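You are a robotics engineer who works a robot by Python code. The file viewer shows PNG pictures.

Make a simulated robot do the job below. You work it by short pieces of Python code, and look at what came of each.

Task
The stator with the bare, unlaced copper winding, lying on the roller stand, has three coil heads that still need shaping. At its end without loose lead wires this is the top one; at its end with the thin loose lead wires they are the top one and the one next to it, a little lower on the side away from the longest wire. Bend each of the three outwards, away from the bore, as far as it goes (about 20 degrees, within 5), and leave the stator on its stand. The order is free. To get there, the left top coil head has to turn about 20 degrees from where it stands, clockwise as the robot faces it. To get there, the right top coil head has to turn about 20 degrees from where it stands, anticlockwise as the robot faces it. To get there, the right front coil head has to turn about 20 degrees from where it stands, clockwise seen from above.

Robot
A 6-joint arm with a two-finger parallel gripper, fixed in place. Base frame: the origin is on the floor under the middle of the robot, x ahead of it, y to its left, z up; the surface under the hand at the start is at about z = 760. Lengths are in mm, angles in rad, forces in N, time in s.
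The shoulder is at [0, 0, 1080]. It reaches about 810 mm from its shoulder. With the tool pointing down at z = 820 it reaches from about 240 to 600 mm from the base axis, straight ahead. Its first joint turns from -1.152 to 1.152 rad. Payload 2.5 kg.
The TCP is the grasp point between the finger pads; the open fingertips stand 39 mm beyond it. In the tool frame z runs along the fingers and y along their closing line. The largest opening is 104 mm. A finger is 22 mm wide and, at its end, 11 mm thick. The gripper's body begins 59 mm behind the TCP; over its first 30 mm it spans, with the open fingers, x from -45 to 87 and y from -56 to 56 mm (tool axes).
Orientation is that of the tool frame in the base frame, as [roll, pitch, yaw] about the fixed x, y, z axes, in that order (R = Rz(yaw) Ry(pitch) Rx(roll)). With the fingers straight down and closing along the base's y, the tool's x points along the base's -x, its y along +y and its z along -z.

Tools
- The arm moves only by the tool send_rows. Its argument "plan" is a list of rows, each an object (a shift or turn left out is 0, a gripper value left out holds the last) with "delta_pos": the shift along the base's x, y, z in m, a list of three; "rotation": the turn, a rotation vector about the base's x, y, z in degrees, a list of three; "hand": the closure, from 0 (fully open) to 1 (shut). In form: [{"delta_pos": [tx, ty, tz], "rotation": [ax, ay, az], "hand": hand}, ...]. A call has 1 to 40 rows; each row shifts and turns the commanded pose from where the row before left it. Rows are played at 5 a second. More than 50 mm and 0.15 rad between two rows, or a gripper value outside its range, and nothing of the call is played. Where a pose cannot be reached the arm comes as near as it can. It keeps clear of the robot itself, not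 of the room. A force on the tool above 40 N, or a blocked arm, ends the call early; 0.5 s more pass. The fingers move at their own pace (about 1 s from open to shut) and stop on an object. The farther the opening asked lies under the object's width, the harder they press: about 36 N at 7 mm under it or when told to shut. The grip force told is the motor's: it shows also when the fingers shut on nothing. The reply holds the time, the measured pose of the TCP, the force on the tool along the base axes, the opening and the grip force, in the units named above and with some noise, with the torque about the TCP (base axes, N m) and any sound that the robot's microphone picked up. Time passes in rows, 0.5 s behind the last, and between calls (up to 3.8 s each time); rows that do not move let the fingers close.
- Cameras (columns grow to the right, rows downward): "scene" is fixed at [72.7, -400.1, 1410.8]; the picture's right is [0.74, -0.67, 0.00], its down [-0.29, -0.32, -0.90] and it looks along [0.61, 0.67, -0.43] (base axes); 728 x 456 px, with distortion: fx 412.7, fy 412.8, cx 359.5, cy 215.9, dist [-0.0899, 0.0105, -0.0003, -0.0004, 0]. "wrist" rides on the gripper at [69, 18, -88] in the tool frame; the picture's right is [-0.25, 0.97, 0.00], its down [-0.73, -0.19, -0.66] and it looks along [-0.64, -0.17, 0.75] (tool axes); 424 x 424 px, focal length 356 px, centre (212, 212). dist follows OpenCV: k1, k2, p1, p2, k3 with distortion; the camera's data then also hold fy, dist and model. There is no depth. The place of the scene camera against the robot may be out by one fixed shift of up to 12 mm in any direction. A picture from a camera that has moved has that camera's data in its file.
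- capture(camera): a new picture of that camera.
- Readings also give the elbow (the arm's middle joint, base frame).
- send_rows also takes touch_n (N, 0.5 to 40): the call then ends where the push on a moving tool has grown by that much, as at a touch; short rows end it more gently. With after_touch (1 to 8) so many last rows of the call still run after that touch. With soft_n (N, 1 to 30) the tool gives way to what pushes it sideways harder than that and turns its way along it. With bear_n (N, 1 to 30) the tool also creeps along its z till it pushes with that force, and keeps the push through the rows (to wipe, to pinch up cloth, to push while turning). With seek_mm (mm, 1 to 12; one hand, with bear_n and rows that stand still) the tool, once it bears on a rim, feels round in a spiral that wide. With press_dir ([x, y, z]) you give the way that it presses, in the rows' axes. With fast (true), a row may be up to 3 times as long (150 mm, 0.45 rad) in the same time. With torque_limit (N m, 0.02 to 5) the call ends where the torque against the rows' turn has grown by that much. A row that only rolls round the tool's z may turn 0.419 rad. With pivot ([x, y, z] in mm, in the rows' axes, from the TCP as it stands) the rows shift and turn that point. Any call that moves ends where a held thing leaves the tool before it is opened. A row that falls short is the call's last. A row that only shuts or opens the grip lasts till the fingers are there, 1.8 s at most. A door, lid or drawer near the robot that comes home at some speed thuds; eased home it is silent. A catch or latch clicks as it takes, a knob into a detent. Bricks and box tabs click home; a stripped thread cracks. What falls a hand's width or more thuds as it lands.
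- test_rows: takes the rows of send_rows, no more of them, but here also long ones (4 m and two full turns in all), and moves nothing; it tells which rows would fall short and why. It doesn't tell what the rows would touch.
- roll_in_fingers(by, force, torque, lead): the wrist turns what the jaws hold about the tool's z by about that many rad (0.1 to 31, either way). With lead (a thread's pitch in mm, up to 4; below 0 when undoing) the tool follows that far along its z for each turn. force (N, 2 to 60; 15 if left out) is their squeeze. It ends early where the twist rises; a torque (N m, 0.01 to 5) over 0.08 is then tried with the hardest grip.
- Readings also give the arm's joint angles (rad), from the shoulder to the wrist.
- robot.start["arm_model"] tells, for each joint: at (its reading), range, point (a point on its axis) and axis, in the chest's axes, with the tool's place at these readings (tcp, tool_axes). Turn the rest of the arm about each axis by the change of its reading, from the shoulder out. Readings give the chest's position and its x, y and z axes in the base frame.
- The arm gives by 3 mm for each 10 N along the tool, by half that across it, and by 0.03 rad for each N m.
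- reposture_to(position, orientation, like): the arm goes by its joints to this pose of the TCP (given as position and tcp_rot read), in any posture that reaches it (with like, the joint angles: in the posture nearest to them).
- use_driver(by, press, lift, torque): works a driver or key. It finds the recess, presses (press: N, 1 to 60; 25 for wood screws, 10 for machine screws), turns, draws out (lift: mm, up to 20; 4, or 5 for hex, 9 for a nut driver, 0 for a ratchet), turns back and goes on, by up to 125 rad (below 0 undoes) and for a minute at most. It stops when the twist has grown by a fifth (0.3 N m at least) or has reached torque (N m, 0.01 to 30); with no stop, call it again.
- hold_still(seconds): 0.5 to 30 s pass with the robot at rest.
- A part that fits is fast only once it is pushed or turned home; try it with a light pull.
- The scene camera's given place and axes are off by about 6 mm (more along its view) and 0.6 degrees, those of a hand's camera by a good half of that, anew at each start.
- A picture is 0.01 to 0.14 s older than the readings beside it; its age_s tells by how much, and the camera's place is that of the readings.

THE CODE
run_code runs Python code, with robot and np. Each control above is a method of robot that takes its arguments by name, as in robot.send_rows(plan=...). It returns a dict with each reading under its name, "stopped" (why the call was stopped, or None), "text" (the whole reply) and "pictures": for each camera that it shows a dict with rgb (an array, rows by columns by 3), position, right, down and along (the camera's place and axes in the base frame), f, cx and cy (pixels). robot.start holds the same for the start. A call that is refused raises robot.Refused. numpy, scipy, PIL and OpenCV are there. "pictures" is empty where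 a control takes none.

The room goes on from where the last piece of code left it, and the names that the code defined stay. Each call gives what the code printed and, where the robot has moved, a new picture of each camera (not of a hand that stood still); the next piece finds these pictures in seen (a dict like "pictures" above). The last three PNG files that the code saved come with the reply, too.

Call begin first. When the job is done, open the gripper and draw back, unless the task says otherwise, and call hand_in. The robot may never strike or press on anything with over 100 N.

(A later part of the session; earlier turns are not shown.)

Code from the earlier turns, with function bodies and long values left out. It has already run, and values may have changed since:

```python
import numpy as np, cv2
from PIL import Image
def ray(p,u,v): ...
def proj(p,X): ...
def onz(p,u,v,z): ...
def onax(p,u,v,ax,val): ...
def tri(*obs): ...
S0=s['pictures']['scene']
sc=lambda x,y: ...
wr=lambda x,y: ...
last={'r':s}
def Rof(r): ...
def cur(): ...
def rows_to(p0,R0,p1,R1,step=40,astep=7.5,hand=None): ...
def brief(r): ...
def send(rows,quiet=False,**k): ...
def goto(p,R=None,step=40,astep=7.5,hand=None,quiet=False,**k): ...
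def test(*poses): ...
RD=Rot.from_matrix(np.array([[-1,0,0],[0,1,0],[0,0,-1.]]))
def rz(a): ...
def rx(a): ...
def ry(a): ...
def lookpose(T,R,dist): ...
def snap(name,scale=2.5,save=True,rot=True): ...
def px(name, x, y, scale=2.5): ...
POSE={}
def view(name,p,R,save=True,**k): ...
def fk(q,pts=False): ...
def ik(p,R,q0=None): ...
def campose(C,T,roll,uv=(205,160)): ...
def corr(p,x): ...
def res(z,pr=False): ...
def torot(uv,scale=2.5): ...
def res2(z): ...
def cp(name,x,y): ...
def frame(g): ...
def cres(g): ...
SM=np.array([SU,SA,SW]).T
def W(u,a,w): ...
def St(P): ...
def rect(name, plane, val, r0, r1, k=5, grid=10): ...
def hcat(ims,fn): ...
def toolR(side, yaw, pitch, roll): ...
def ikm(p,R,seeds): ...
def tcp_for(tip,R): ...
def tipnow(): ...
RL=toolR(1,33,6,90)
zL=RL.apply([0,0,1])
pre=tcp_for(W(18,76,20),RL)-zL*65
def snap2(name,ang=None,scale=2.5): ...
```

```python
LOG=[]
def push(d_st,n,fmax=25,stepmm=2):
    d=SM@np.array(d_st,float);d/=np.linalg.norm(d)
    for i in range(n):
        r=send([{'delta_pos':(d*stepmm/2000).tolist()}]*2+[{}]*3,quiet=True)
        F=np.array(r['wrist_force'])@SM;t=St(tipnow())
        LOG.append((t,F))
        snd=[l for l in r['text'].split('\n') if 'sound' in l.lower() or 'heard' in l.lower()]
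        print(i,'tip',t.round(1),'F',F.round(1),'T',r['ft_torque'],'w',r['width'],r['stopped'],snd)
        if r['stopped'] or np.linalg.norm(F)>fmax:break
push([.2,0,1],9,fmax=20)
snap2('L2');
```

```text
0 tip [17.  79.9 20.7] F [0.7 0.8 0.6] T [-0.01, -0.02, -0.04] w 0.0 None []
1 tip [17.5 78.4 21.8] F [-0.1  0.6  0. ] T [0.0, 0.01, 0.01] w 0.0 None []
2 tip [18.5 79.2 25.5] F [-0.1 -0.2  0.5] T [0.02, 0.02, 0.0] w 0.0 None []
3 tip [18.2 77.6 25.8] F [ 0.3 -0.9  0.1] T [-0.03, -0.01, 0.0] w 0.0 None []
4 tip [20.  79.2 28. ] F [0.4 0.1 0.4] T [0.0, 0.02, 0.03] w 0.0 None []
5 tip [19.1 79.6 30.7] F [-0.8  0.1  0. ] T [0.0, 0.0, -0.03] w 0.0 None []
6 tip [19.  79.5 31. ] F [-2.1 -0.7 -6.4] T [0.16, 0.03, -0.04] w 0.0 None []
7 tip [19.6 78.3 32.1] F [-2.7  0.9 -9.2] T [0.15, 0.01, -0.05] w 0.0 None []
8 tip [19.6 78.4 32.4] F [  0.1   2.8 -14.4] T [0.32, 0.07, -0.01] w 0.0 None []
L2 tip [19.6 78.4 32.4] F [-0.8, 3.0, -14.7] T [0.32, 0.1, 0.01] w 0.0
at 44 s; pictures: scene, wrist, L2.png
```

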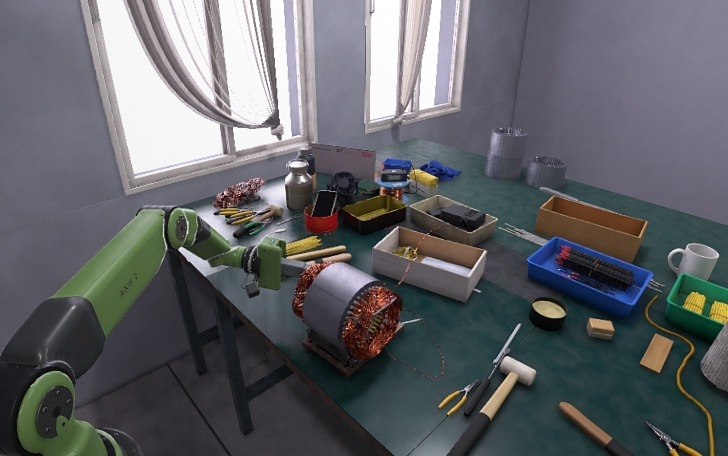

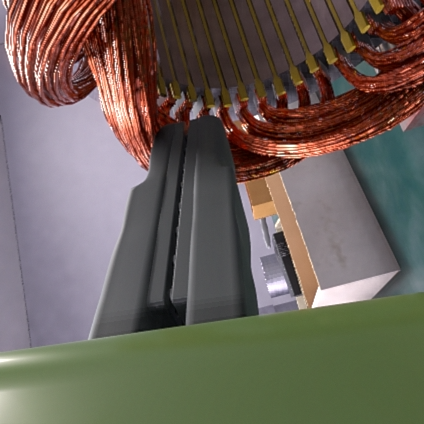

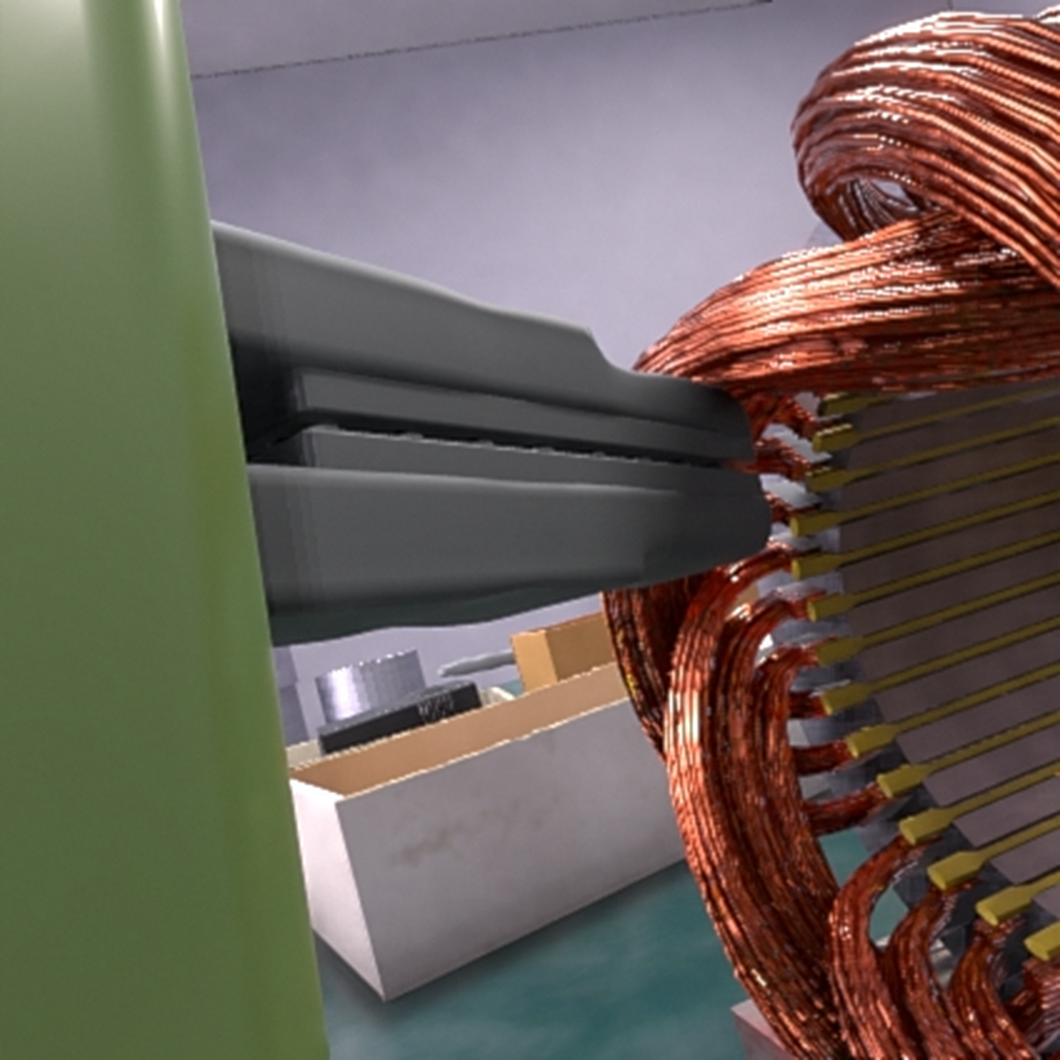

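```python
push([.2,0,1],6,fmax=28)
snap2('L3');
```

```text
0 tip [19.8 79.3 32.7] F [  0.2   1.6 -17. ] T [0.32, 0.1, -0.01] w 0.0 None []
1 tip [20.  78.8 33.5] F [ -2.8   2.9 -15.4] T [0.36, 0.09, -0.05] w 0.0 None []
2 tip [18.7 78.  36.8] F [ -2.8   2.7 -15.6] T [0.34, 0.14, -0.11] w 0.0 None []
3 tip [18.9 77.9 38.7] F [ -1.9   3.1 -15.9] T [0.36, 0.11, -0.07] w 0.0 None []
4 tip [19.2 78.3 40.8] F [ -3.8   0.5 -17.1] T [0.38, 0.07, -0.09] w 0.0 None []
5 tip [20.8 77.  41.8] F [ -5.2   1.5 -16.5] T [0.4, 0.1, -0.12] w 0.0 None []
L3 tip [20.8 77.  41.8] F [-4.5, 2.0, -17.0] T [0.35, 0.07, -0.1] w 0.0
at 51 s; pictures: scene, wrist, L3.png
```

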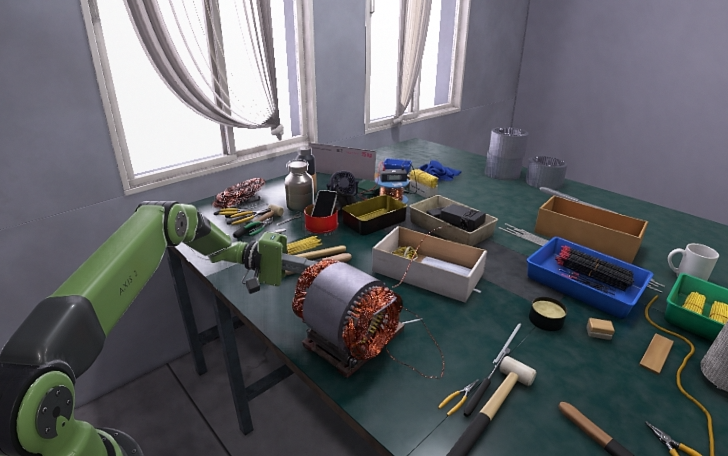

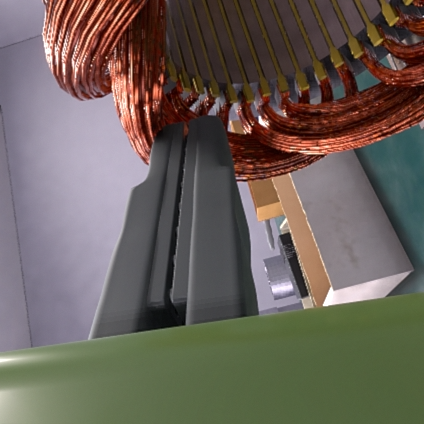

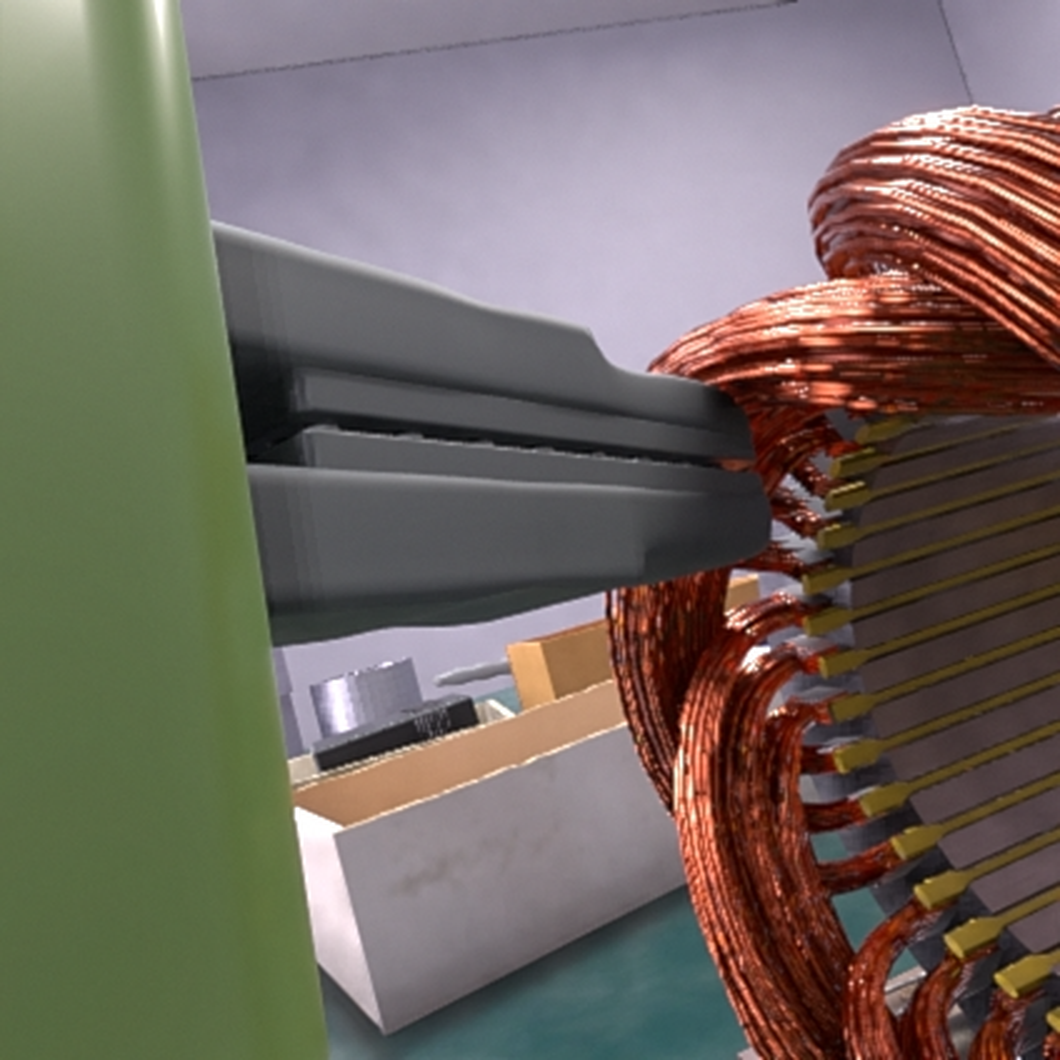

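```python
push([.15,0,1],6,fmax=26)
snap2('L4');
```

```text
0 tip [21.8 80.  47.8] F [ -2.    4.  -12.1] T [0.26, 0.06, -0.03] w 0.0 None []
1 tip [24.  81.2 54.6] F [-1.5  4.9 -2.7] T [0.02, 0.0, -0.04] w 0.0 None []
2 tip [23.9 81.2 54.6] F [-0.3  5.5 -7.6] T [0.13, 0.03, 0.04] w 0.0 None []
3 tip [23.7 80.2 53.9] F [ -0.9   5.6 -10. ] T [0.22, 0.04, 0.01] w 0.0 None []
4 tip [23.7 80.4 54.2] F [ -0.    6.2 -13.7] T [0.3, 0.02, 0.0] w 0.0 None []
5 tip [24.4 79.9 61.7] F [ 0.4  4.5 -1.7] T [0.06, 0.0, 0.03] w 0.0 None []
L4 tip [24.4 79.9 61.7] F [0.0, 4.7, -1.0] T [0.03, -0.02, -0.01] w 0.0
at 58 s; pictures: scene, wrist, L4.png
```

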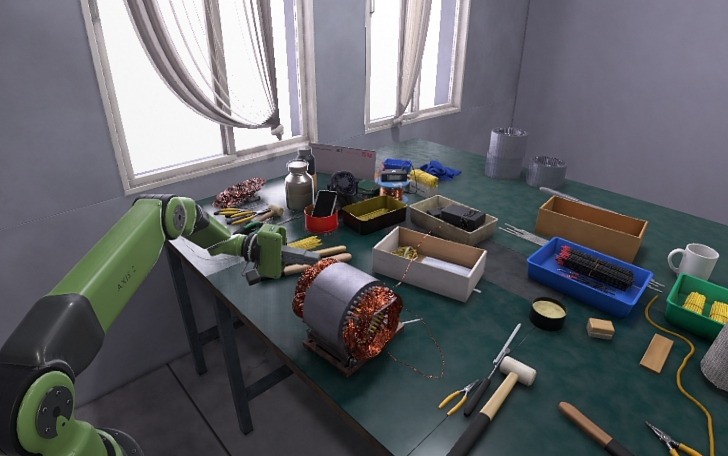

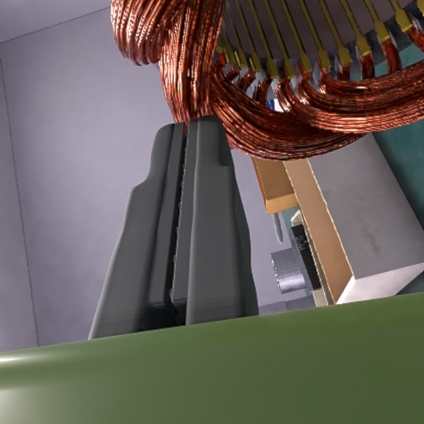

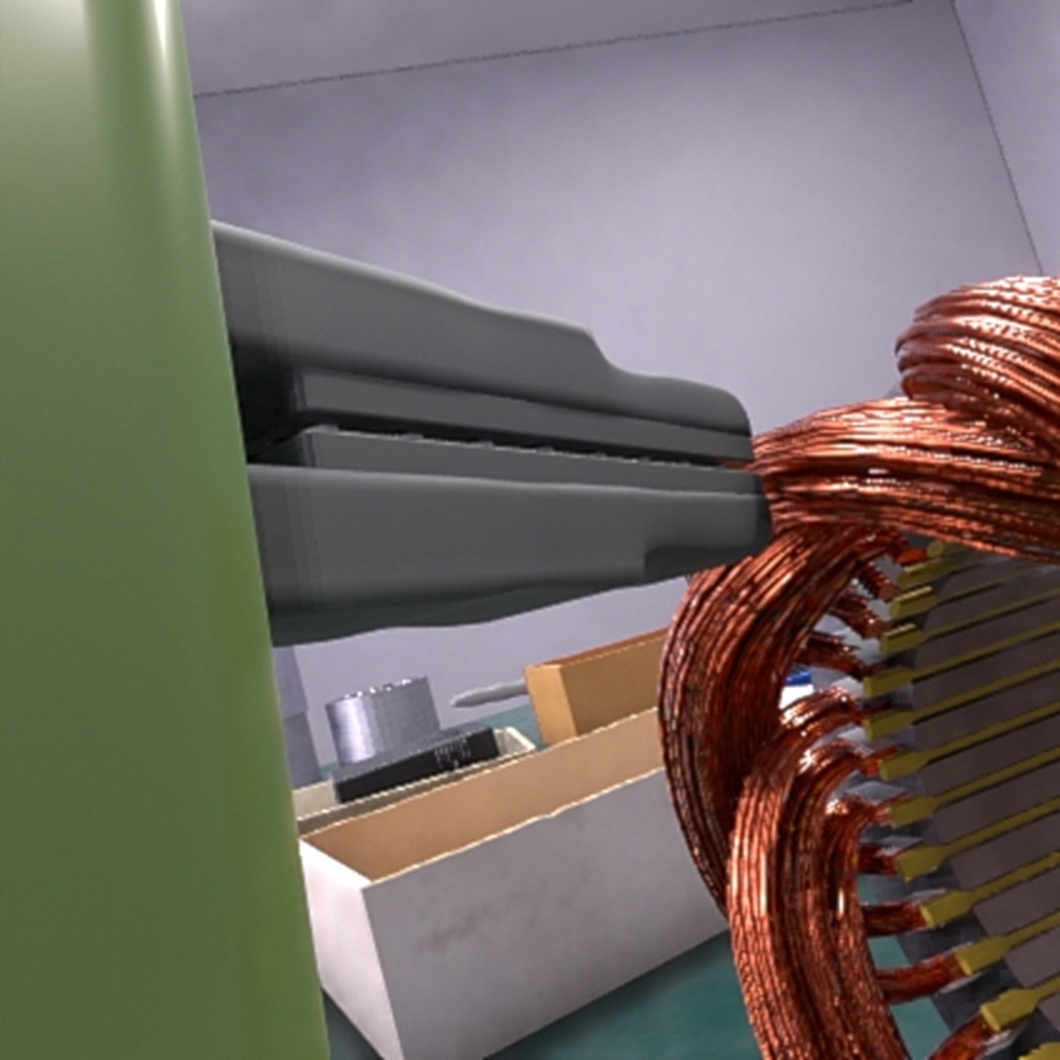

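```python
p,R=cur()
goto(p-zL*40,RL,step=10)
S1=robot.capture(camera='scene')['pictures']['scene']
def crop(S,box=(280,245,430,390),k=5): return Image.fromarray(S['rgb']).crop(box).resize(((box[2]-box[0])*k,(box[3]-box[1])*k),Image.LANCZOS)
hcat([crop(S0),crop(S1)],'a.png')
goto(POSE['l2'][0]+[0,10,20],POSE['l2'][1],step=25,astep=5,hand=0.0)
view('l2b',*POSE['l2'])
hcat([rect('l2','a',85,(-90,90),(-90,90),4),rect('l2b','a',85,(-90,90),(-90,90),4)],'b.png')
```

```text
t 59.4 pos [485.6, 249.4, 932.3] rot [-1.671, -0.004, -2.485] F [0.1, -1.5, -0.2] T [-0.02, 0.03, 0.0] w 0.0 ff 34.8 stop None
t 61.8 pos [486.3, 262.2, 926.7] rot [-1.936, 0.658, -2.911] F [0.1, -0.2, 1.1] T [0.01, 0.0, -0.01] w 104.1 ff 0.1 stop None
t 62.4 pos [484.6, 263.0, 924.8] rot [-2.027, 0.749, -3.02] F [-0.1, 0.1, -0.1] T [0.04, 0.01, -0.01] w 104.1 ff 0.0 stop None
at 63 s; pictures: scene, wrist, a.png, l2b.png, b.png
```

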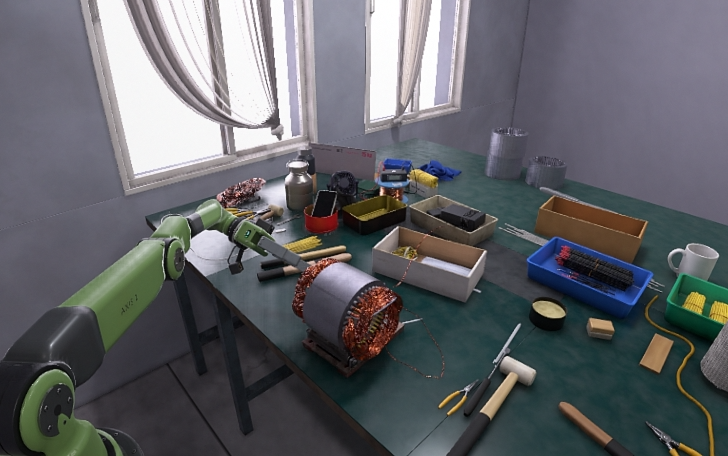

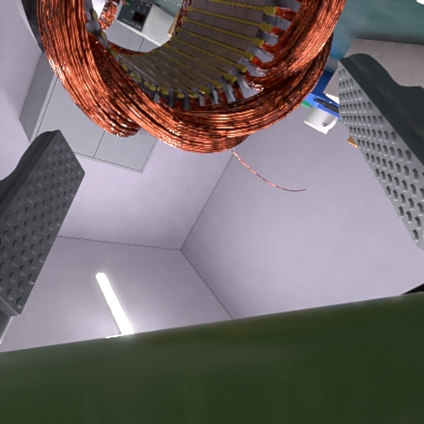

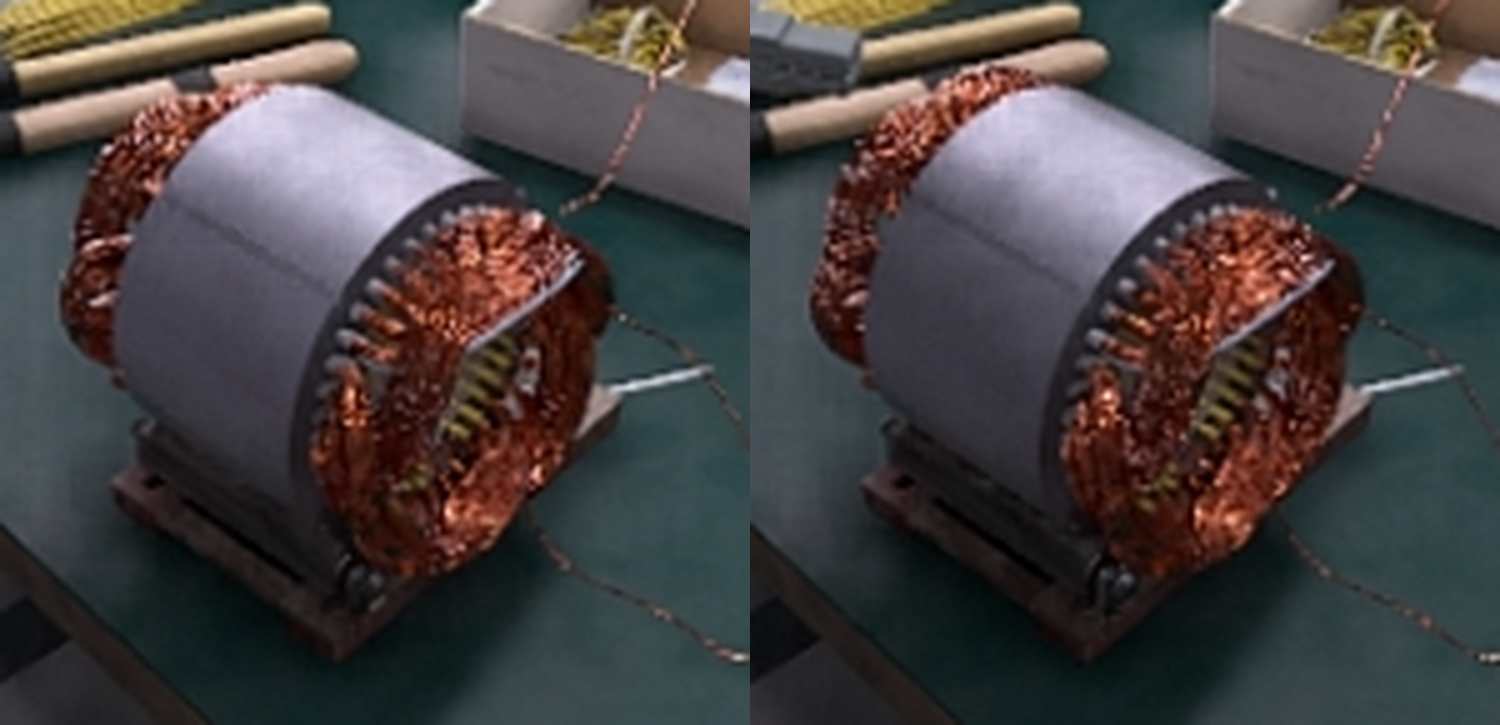

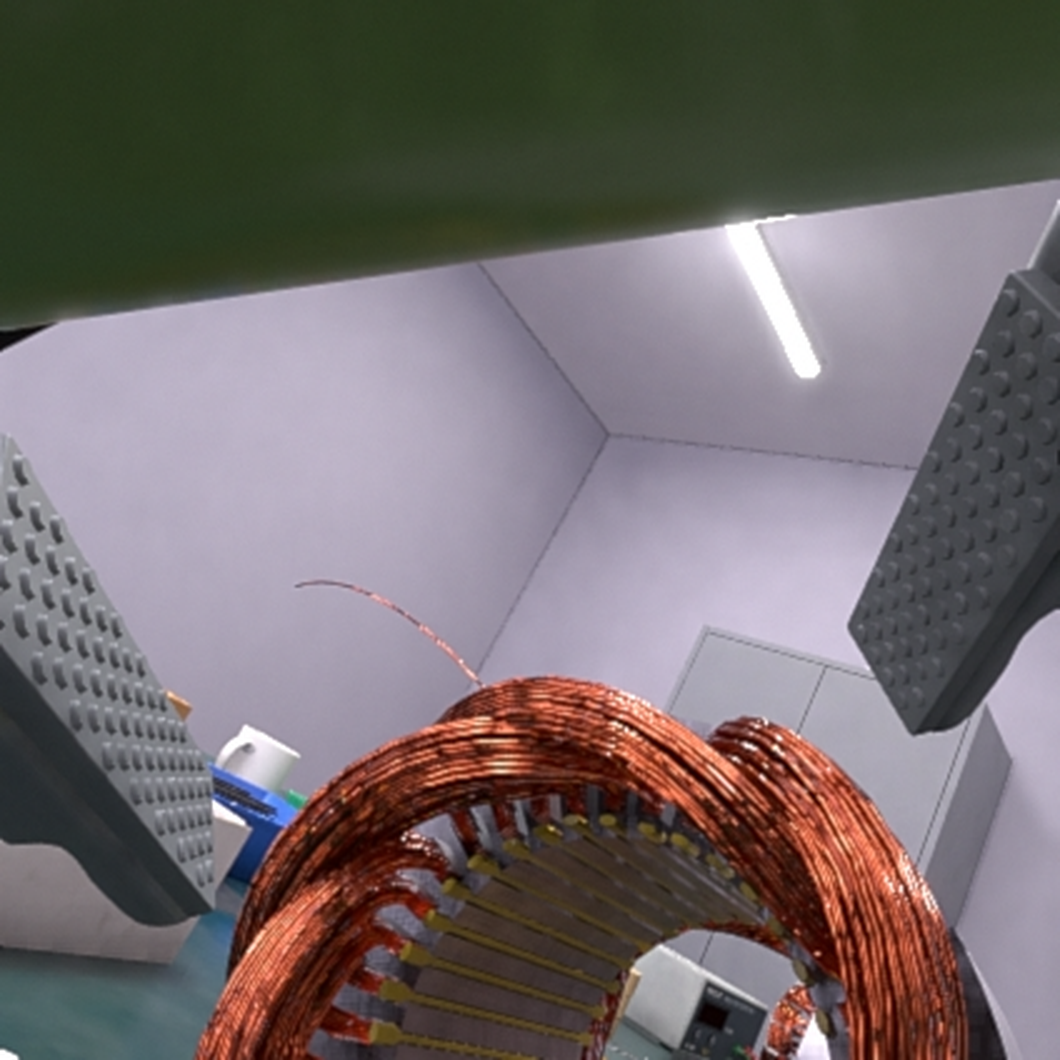

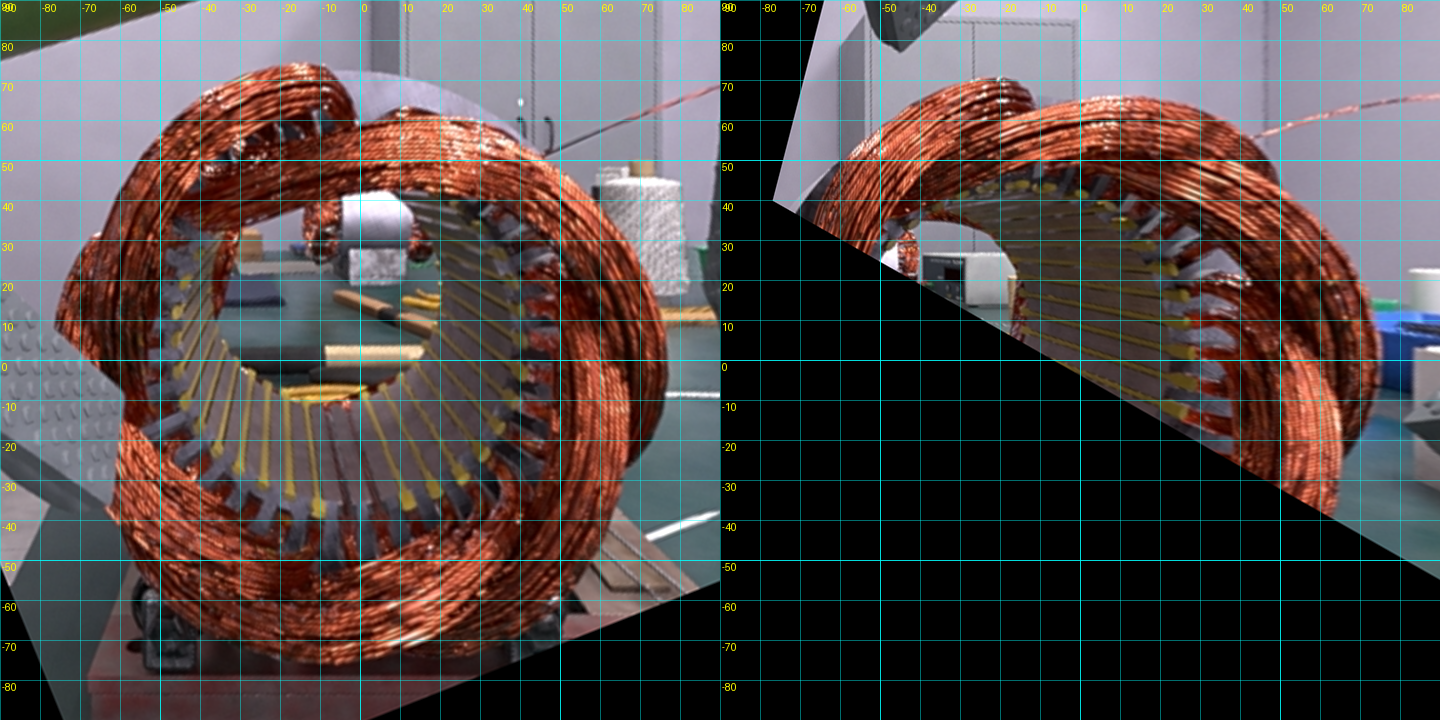

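```python
print(last['r']['text'])
def chk(*poses,step=25,astep=5):
    p0,R0=cur();rows=[]
    for p,R in poses:
        rows+=rows_to(p0,R0,p,R,100,15);p0,R0=np.array(p,float),R
    t=robot.test_rows(plan=rows)['text']
    if 'every row is in reach' not in t: print(t);return False
    return True
def go(*poses,**k):
    if not chk(*poses):raise RuntimeError('not reachable')
    k.setdefault('step',25);k.setdefault('astep',5)
    for p,R in poses:
        r=goto(p,R,**k)
        if r['stopped'] or np.linalg.norm(np.array(r['position'])-p)>6: print(r['text']);raise RuntimeError('short')
    return r
print(chk(POSE['l3']),chk(([455,280,925],toolR(1,40,25,130)),POSE['l3'],POSE['l2']))
```

```text
t: 62.9
position: [484.6, 262.9, 924.8]
tcp_rot: [-2.027, 0.746, -3.021]
wrist_force: [-1.1, -1.1, 0.4]
mean force: [-0.07, 0.06, 0.11]
ft_torque: [-0.05, 0.0, -0.02]
width: 104.1
finger_force: 0.1
joint angles: [-0.834, 1.609, 0.0, 0.241, -1.984, 2.316, 0.353]
elbow: [221.4, 242.9, 1040.3]
chest position: [1.1, -0.8, 1080.9]
chest axes: [[1.0, 0.0, 0.0], [0.0, 1.0, 0.0], [0.0, 0.0, 1.0]]
True True
at 63 s; pictures: scene, wrist
```

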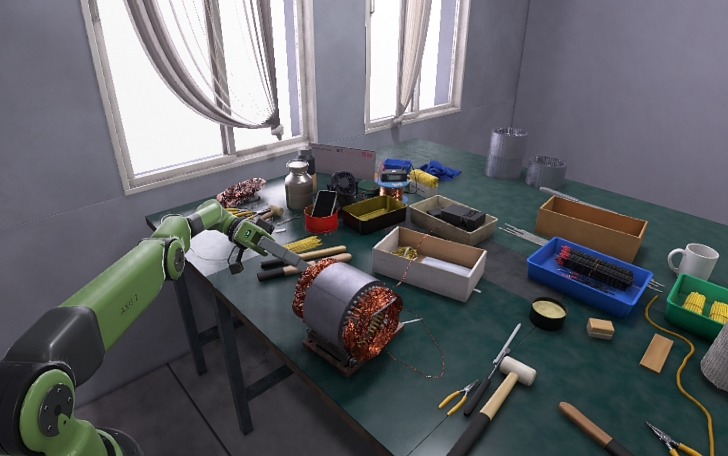

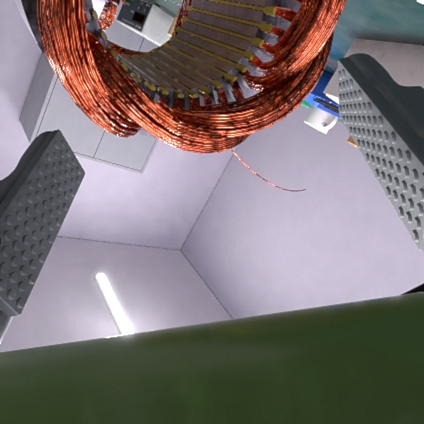

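```python
def review(old,new):
    go(POSE[old],quiet=True)
    p,R=cur()
    if np.linalg.norm(p-POSE[old][0])>2 or (R*POSE[old][1].inv()).magnitude()>.01: go(POSE[old],quiet=True)
    r=robot.hold_still(seconds=0.5);last['r']=r;POSE[new]=cur();snap(new,save=False)
    print(new,POSE[new][0]-POSE[old][0],(POSE[new][1]*POSE[old][1].inv()).magnitude())
review('l3','l3b');review('l2','l2b');review('l1','l1b')
hcat([rect('l2','a',85,(-90,90),(-90,90),4),rect('l2b','a',85,(-90,90),(-90,90),4)],'a.png')
hcat([rect('l1','a',85,(-90,90),(-90,90),4),rect('l1b','a',85,(-90,90),(-90,90),4)],'b.png')
hcat([rect('l3','a',85,(-90,90),(-90,90),4),rect('l3b','a',85,(-90,90),(-90,90),4)],'c.png')
```

```text
l3b [2.1 0.  0. ] 0.0020603210041020264
l2b [-0.2  1.3  0.2] 0.009522957722907137
l1b [ 0.   0.1 -1.6] 0.008149637953033043
at 71 s; pictures: scene, wrist, a.png, b.png, c.png
```

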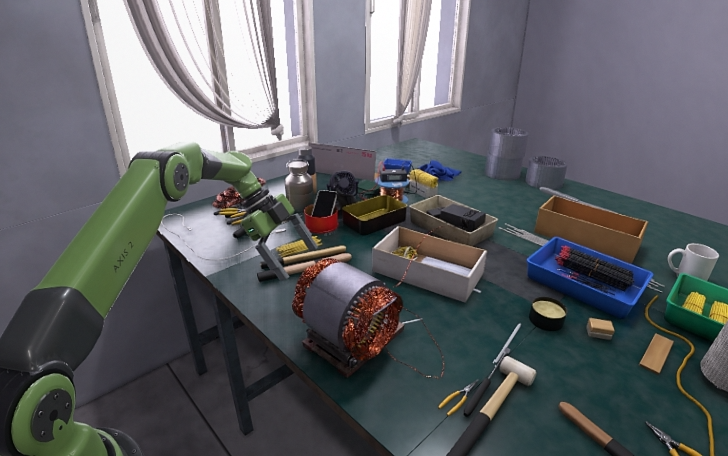

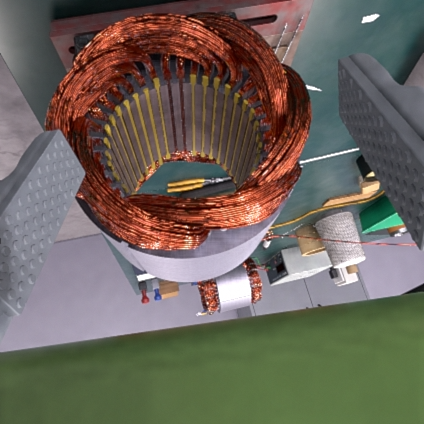

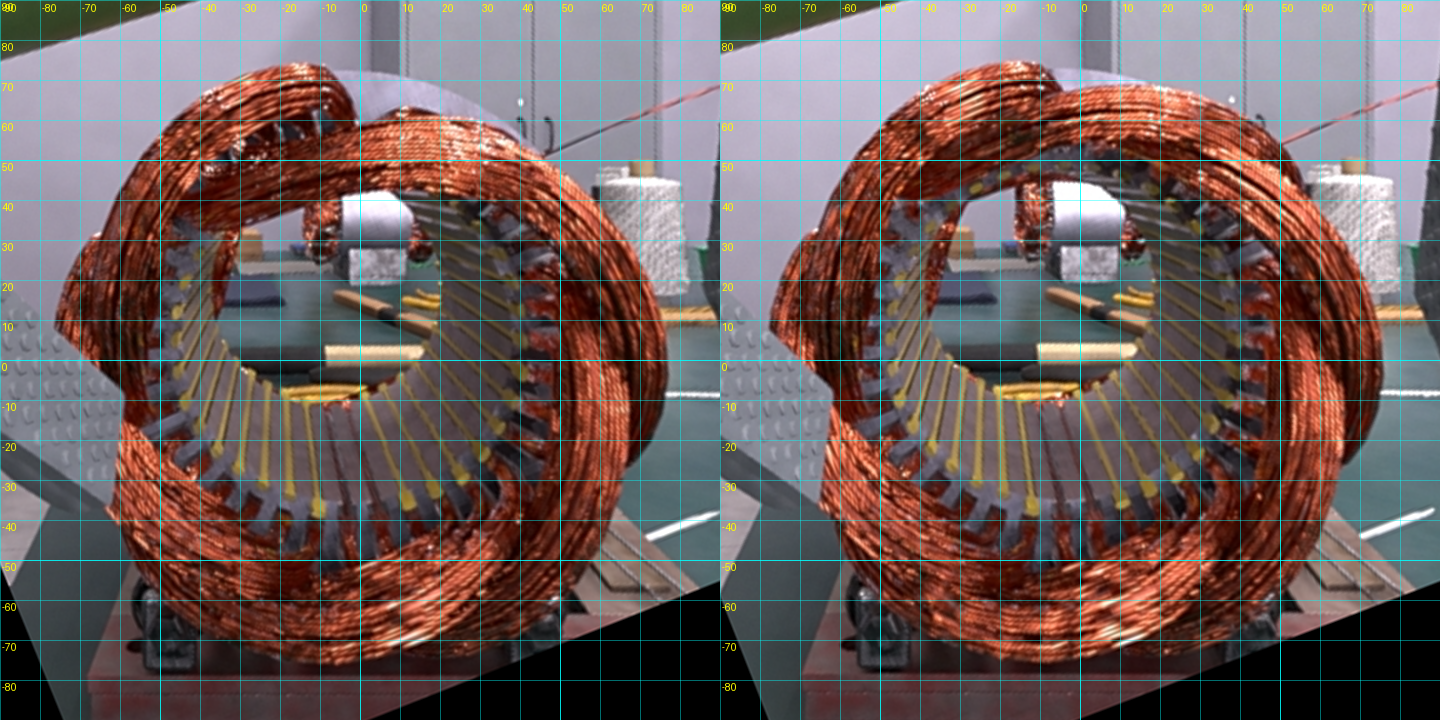

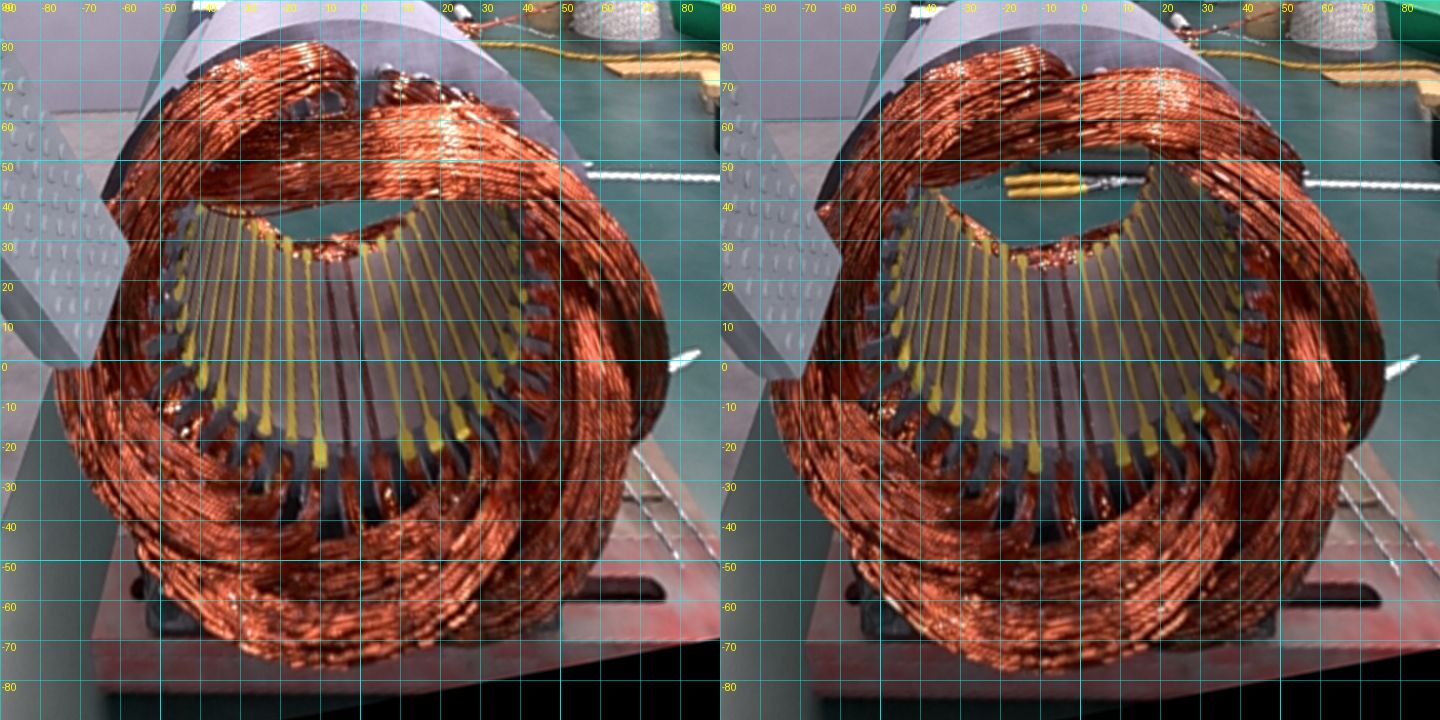

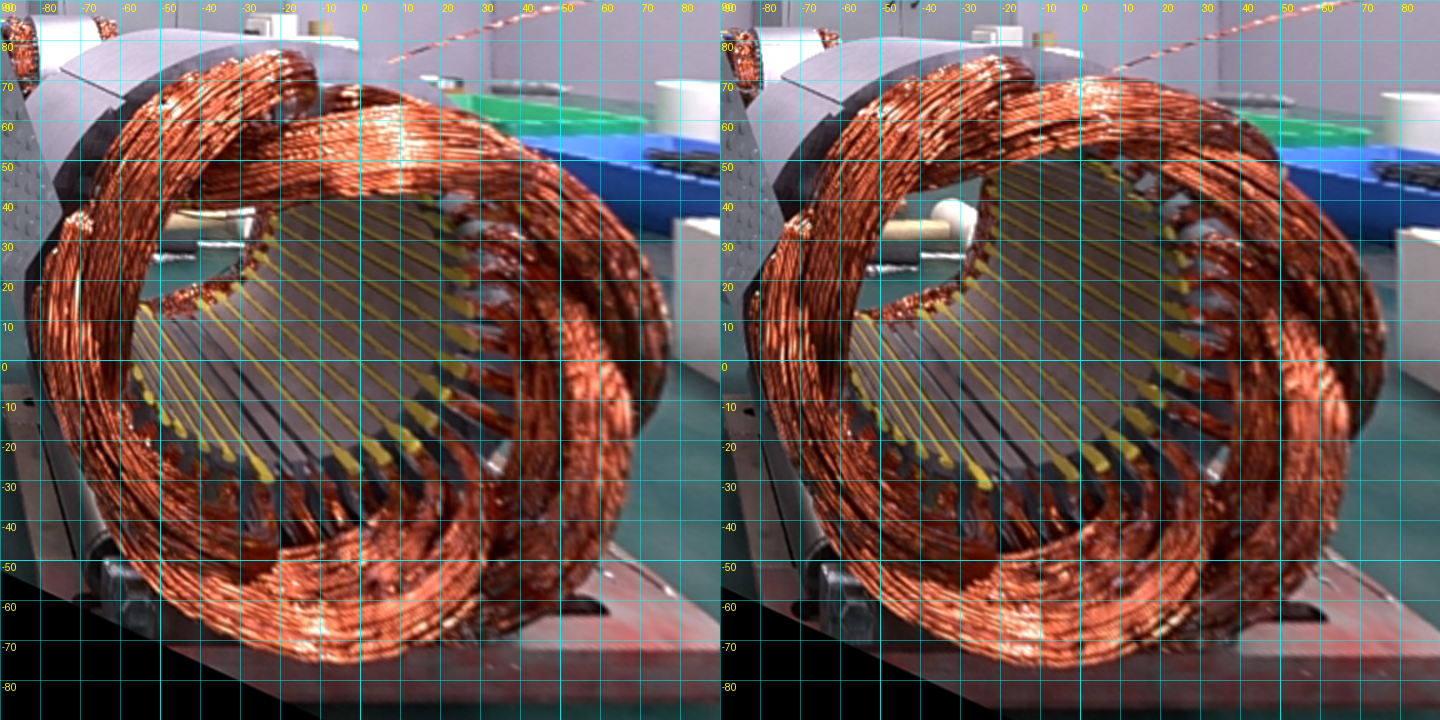

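```python
go(([470,270,1070],rz(-70)*RD),quiet=True)
review('t2','t2b')
hcat([rect('t2','w',55,(110,30),(-90,90),5),rect('t2b','w',55,(110,30),(-90,90),5)],'c.png')
```

```text
t2b [0.3 1.5 0.2] 0.008250337077202814
at 78 s; pictures: scene, wrist, c.png
```

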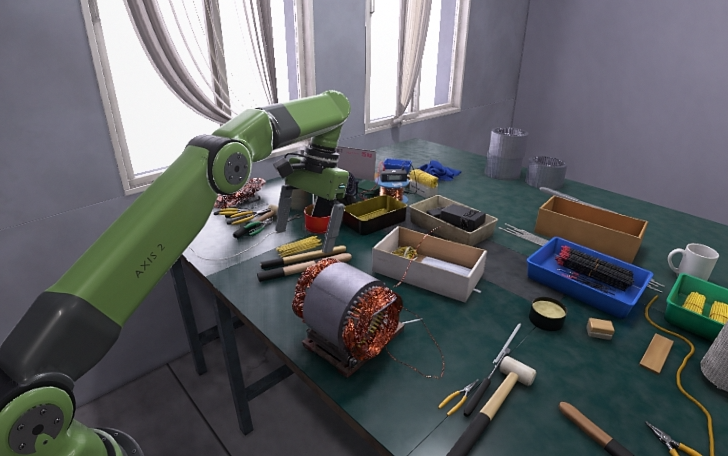

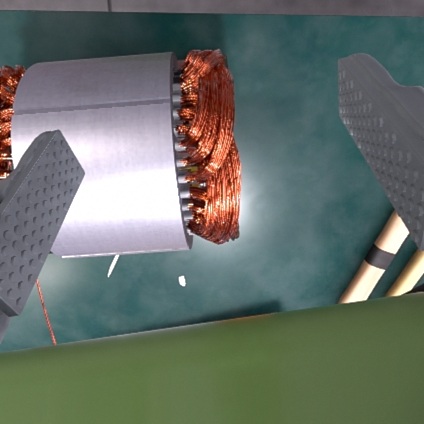

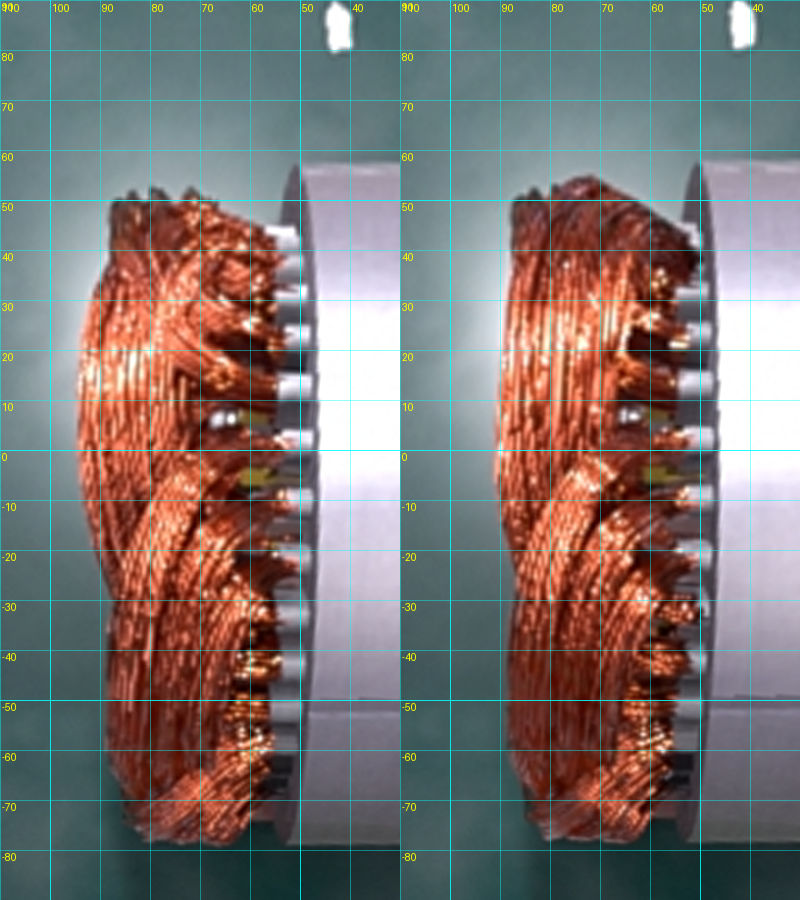

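```python
go(([470,270,1070],rz(-70)*RD),POSE['l3'],quiet=True,step=35,astep=7)
send([{'hand':1.0}],quiet=True)
tgt=tcp_for(W(13,70,28),RL)
go((tgt-zL*70,RL),quiet=True)
go((tgt-zL*68,RL),quiet=True)
goto(tgt,RL,step=5,touch_n=4)
snap2('L5')
push([.15,0,1],10,fmax=12)
snap2('L6');
```

```text
t 92.0 pos [502.9, 210.0, 896.2] rot [-1.678, -0.002, -2.488] F [1.2, -0.6, -0.6] T [-0.01, 0.01, -0.02] w 0.0 ff 35.3 stop None
L5 tip [14.9 70.5 28. ] F [0.4, 0.3, -0.3] T [0.01, -0.01, -0.01] w 0.0
0 tip [15.  69.8 27.2] F [-0.4  0.7 -0.7] T [0.02, -0.02, -0.02] w 0.0 None []
1 tip [13.8 70.4 31.1] F [ 0.3  0.5 -0.1] T [-0.02, 0.02, 0.02] w 0.0 None []
2 tip [15.  69.9 34. ] F [-0.2  0.3  0.4] T [0.01, 0.03, -0.01] w 0.0 None []
3 tip [15.3 71.1 34.8] F [ 0.3  0.3 -0.7] T [0.0, -0.01, -0.03] w 0.0 None []
4 tip [14.8 71.  37.2] F [0.  0.2 0.7] T [0.02, 0.0, 0.01] w 0.0 None []
5 tip [15.3 70.3 39.2] F [ 0.2 -0.3 -0.5] T [-0.03, -0.01, -0.02] w 0.0 None []
6 tip [15.2 70.9 39.8] F [ 0.2  1.3 -2.3] T [0.05, 0.02, 0.01] w 0.0 None []
7 tip [15.2 70.7 41.4] F [ -1.3  -0.4 -10.7] T [0.23, 0.0, -0.01] w 0.0 None []
8 tip [15.4 71.3 41.7] F [ -2.1  -1.4 -17.2] T [0.34, 0.01, -0.03] w 0.0 None []
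L6 tip [15.5 71.3 41.8] F [-2.8, -1.6, -17.7] T [0.35, 0.02, -0.04] w 0.0
at 103 s; pictures: scene, wrist, L5.png, L6.png
```

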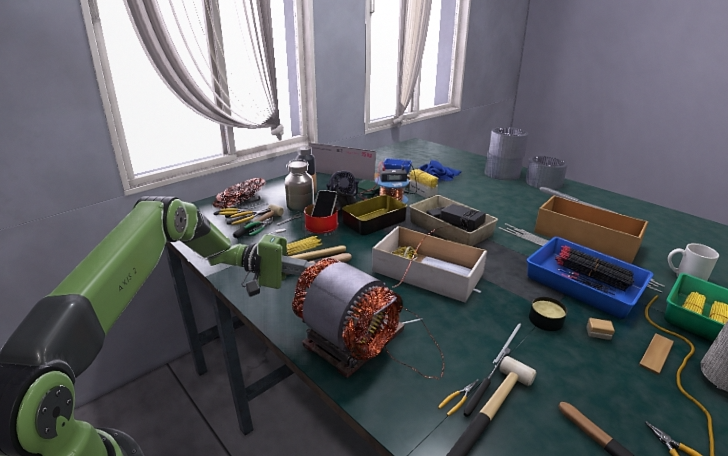

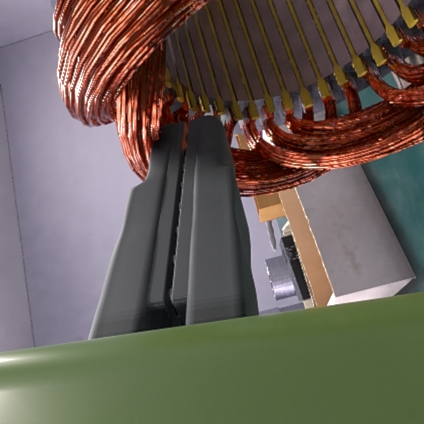

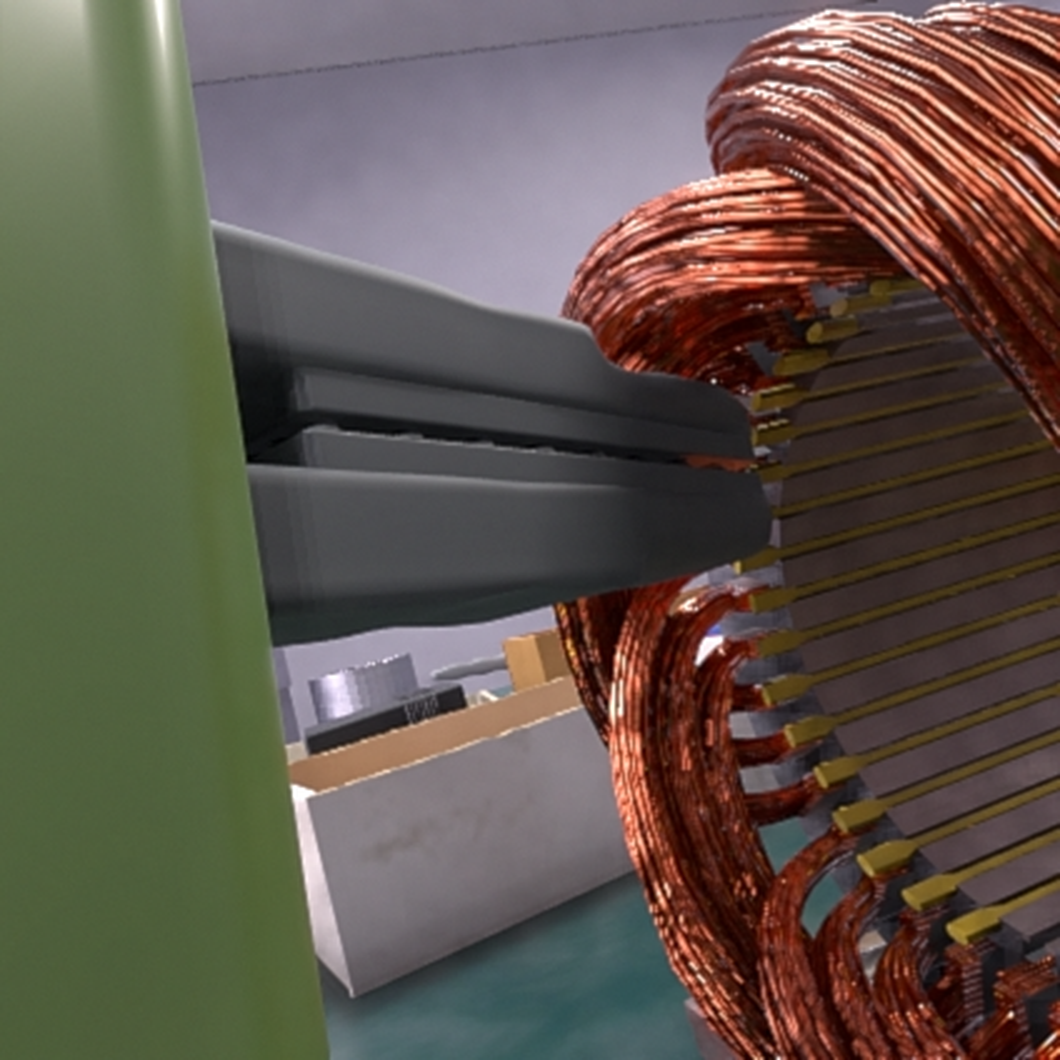

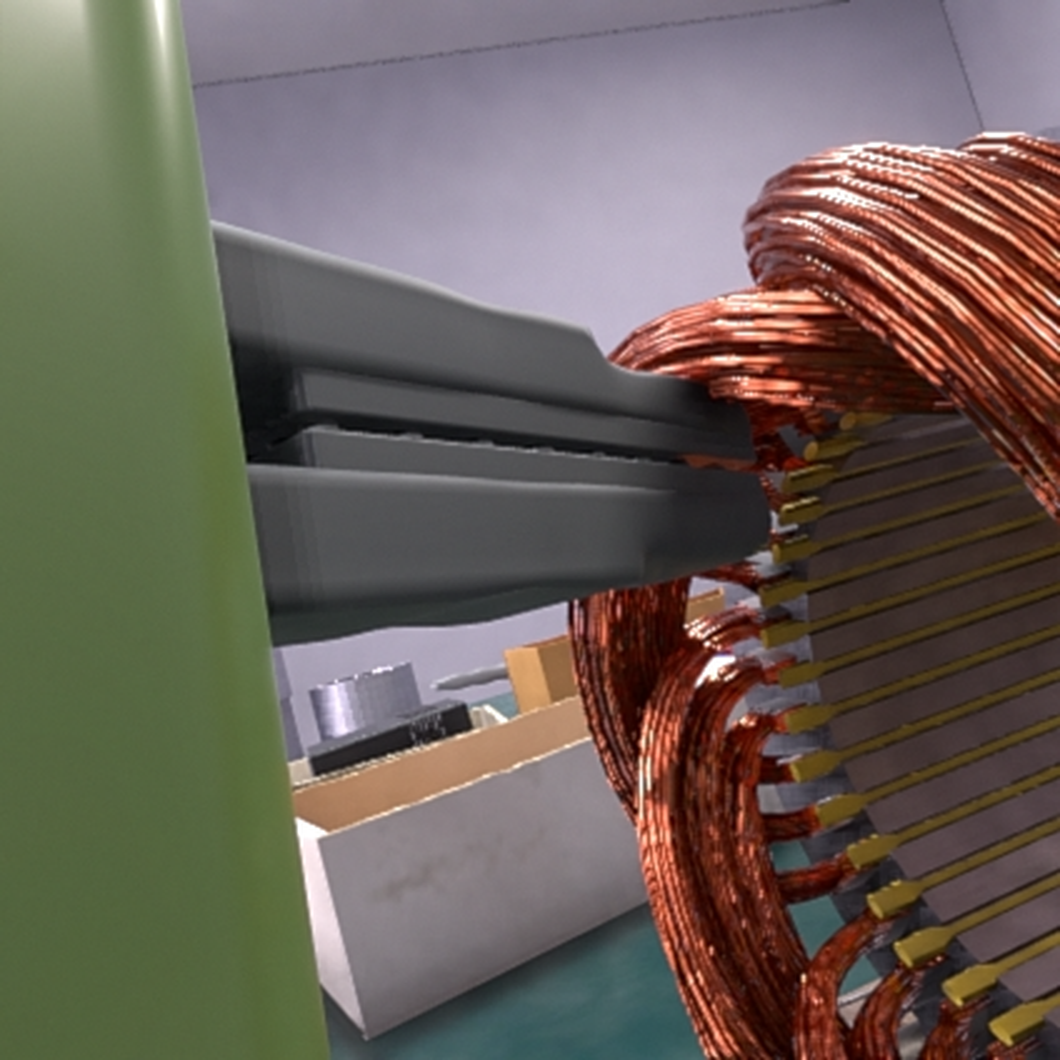

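```python
push([.15,-.2,1],4,fmax=27,stepmm=1.5)
snap2('L7');
```

```text
0 tip [16.1 70.3 42.4] F [  0.2   1.2 -22.6] T [0.36, 0.03, 0.0] w 0.0 None []
1 tip [16.  70.2 42.8] F [ -1.1   2.4 -26.1] T [0.46, 0.06, -0.01] w 0.0 None []
2 tip [16.9 70.1 43.3] F [ -2.6   2.6 -26.7] T [0.54, 0.07, -0.02] w 0.0 None []
3 tip [16.8 69.8 43.7] F [ -0.    3.5 -29.6] T [0.56, 0.13, -0.05] w 0.0 None []
L7 tip [17.  69.9 43.7] F [-0.9, 2.6, -29.9] T [0.54, 0.12, 0.01] w 0.0
at 108 s; pictures: scene, wrist, L7.png
```

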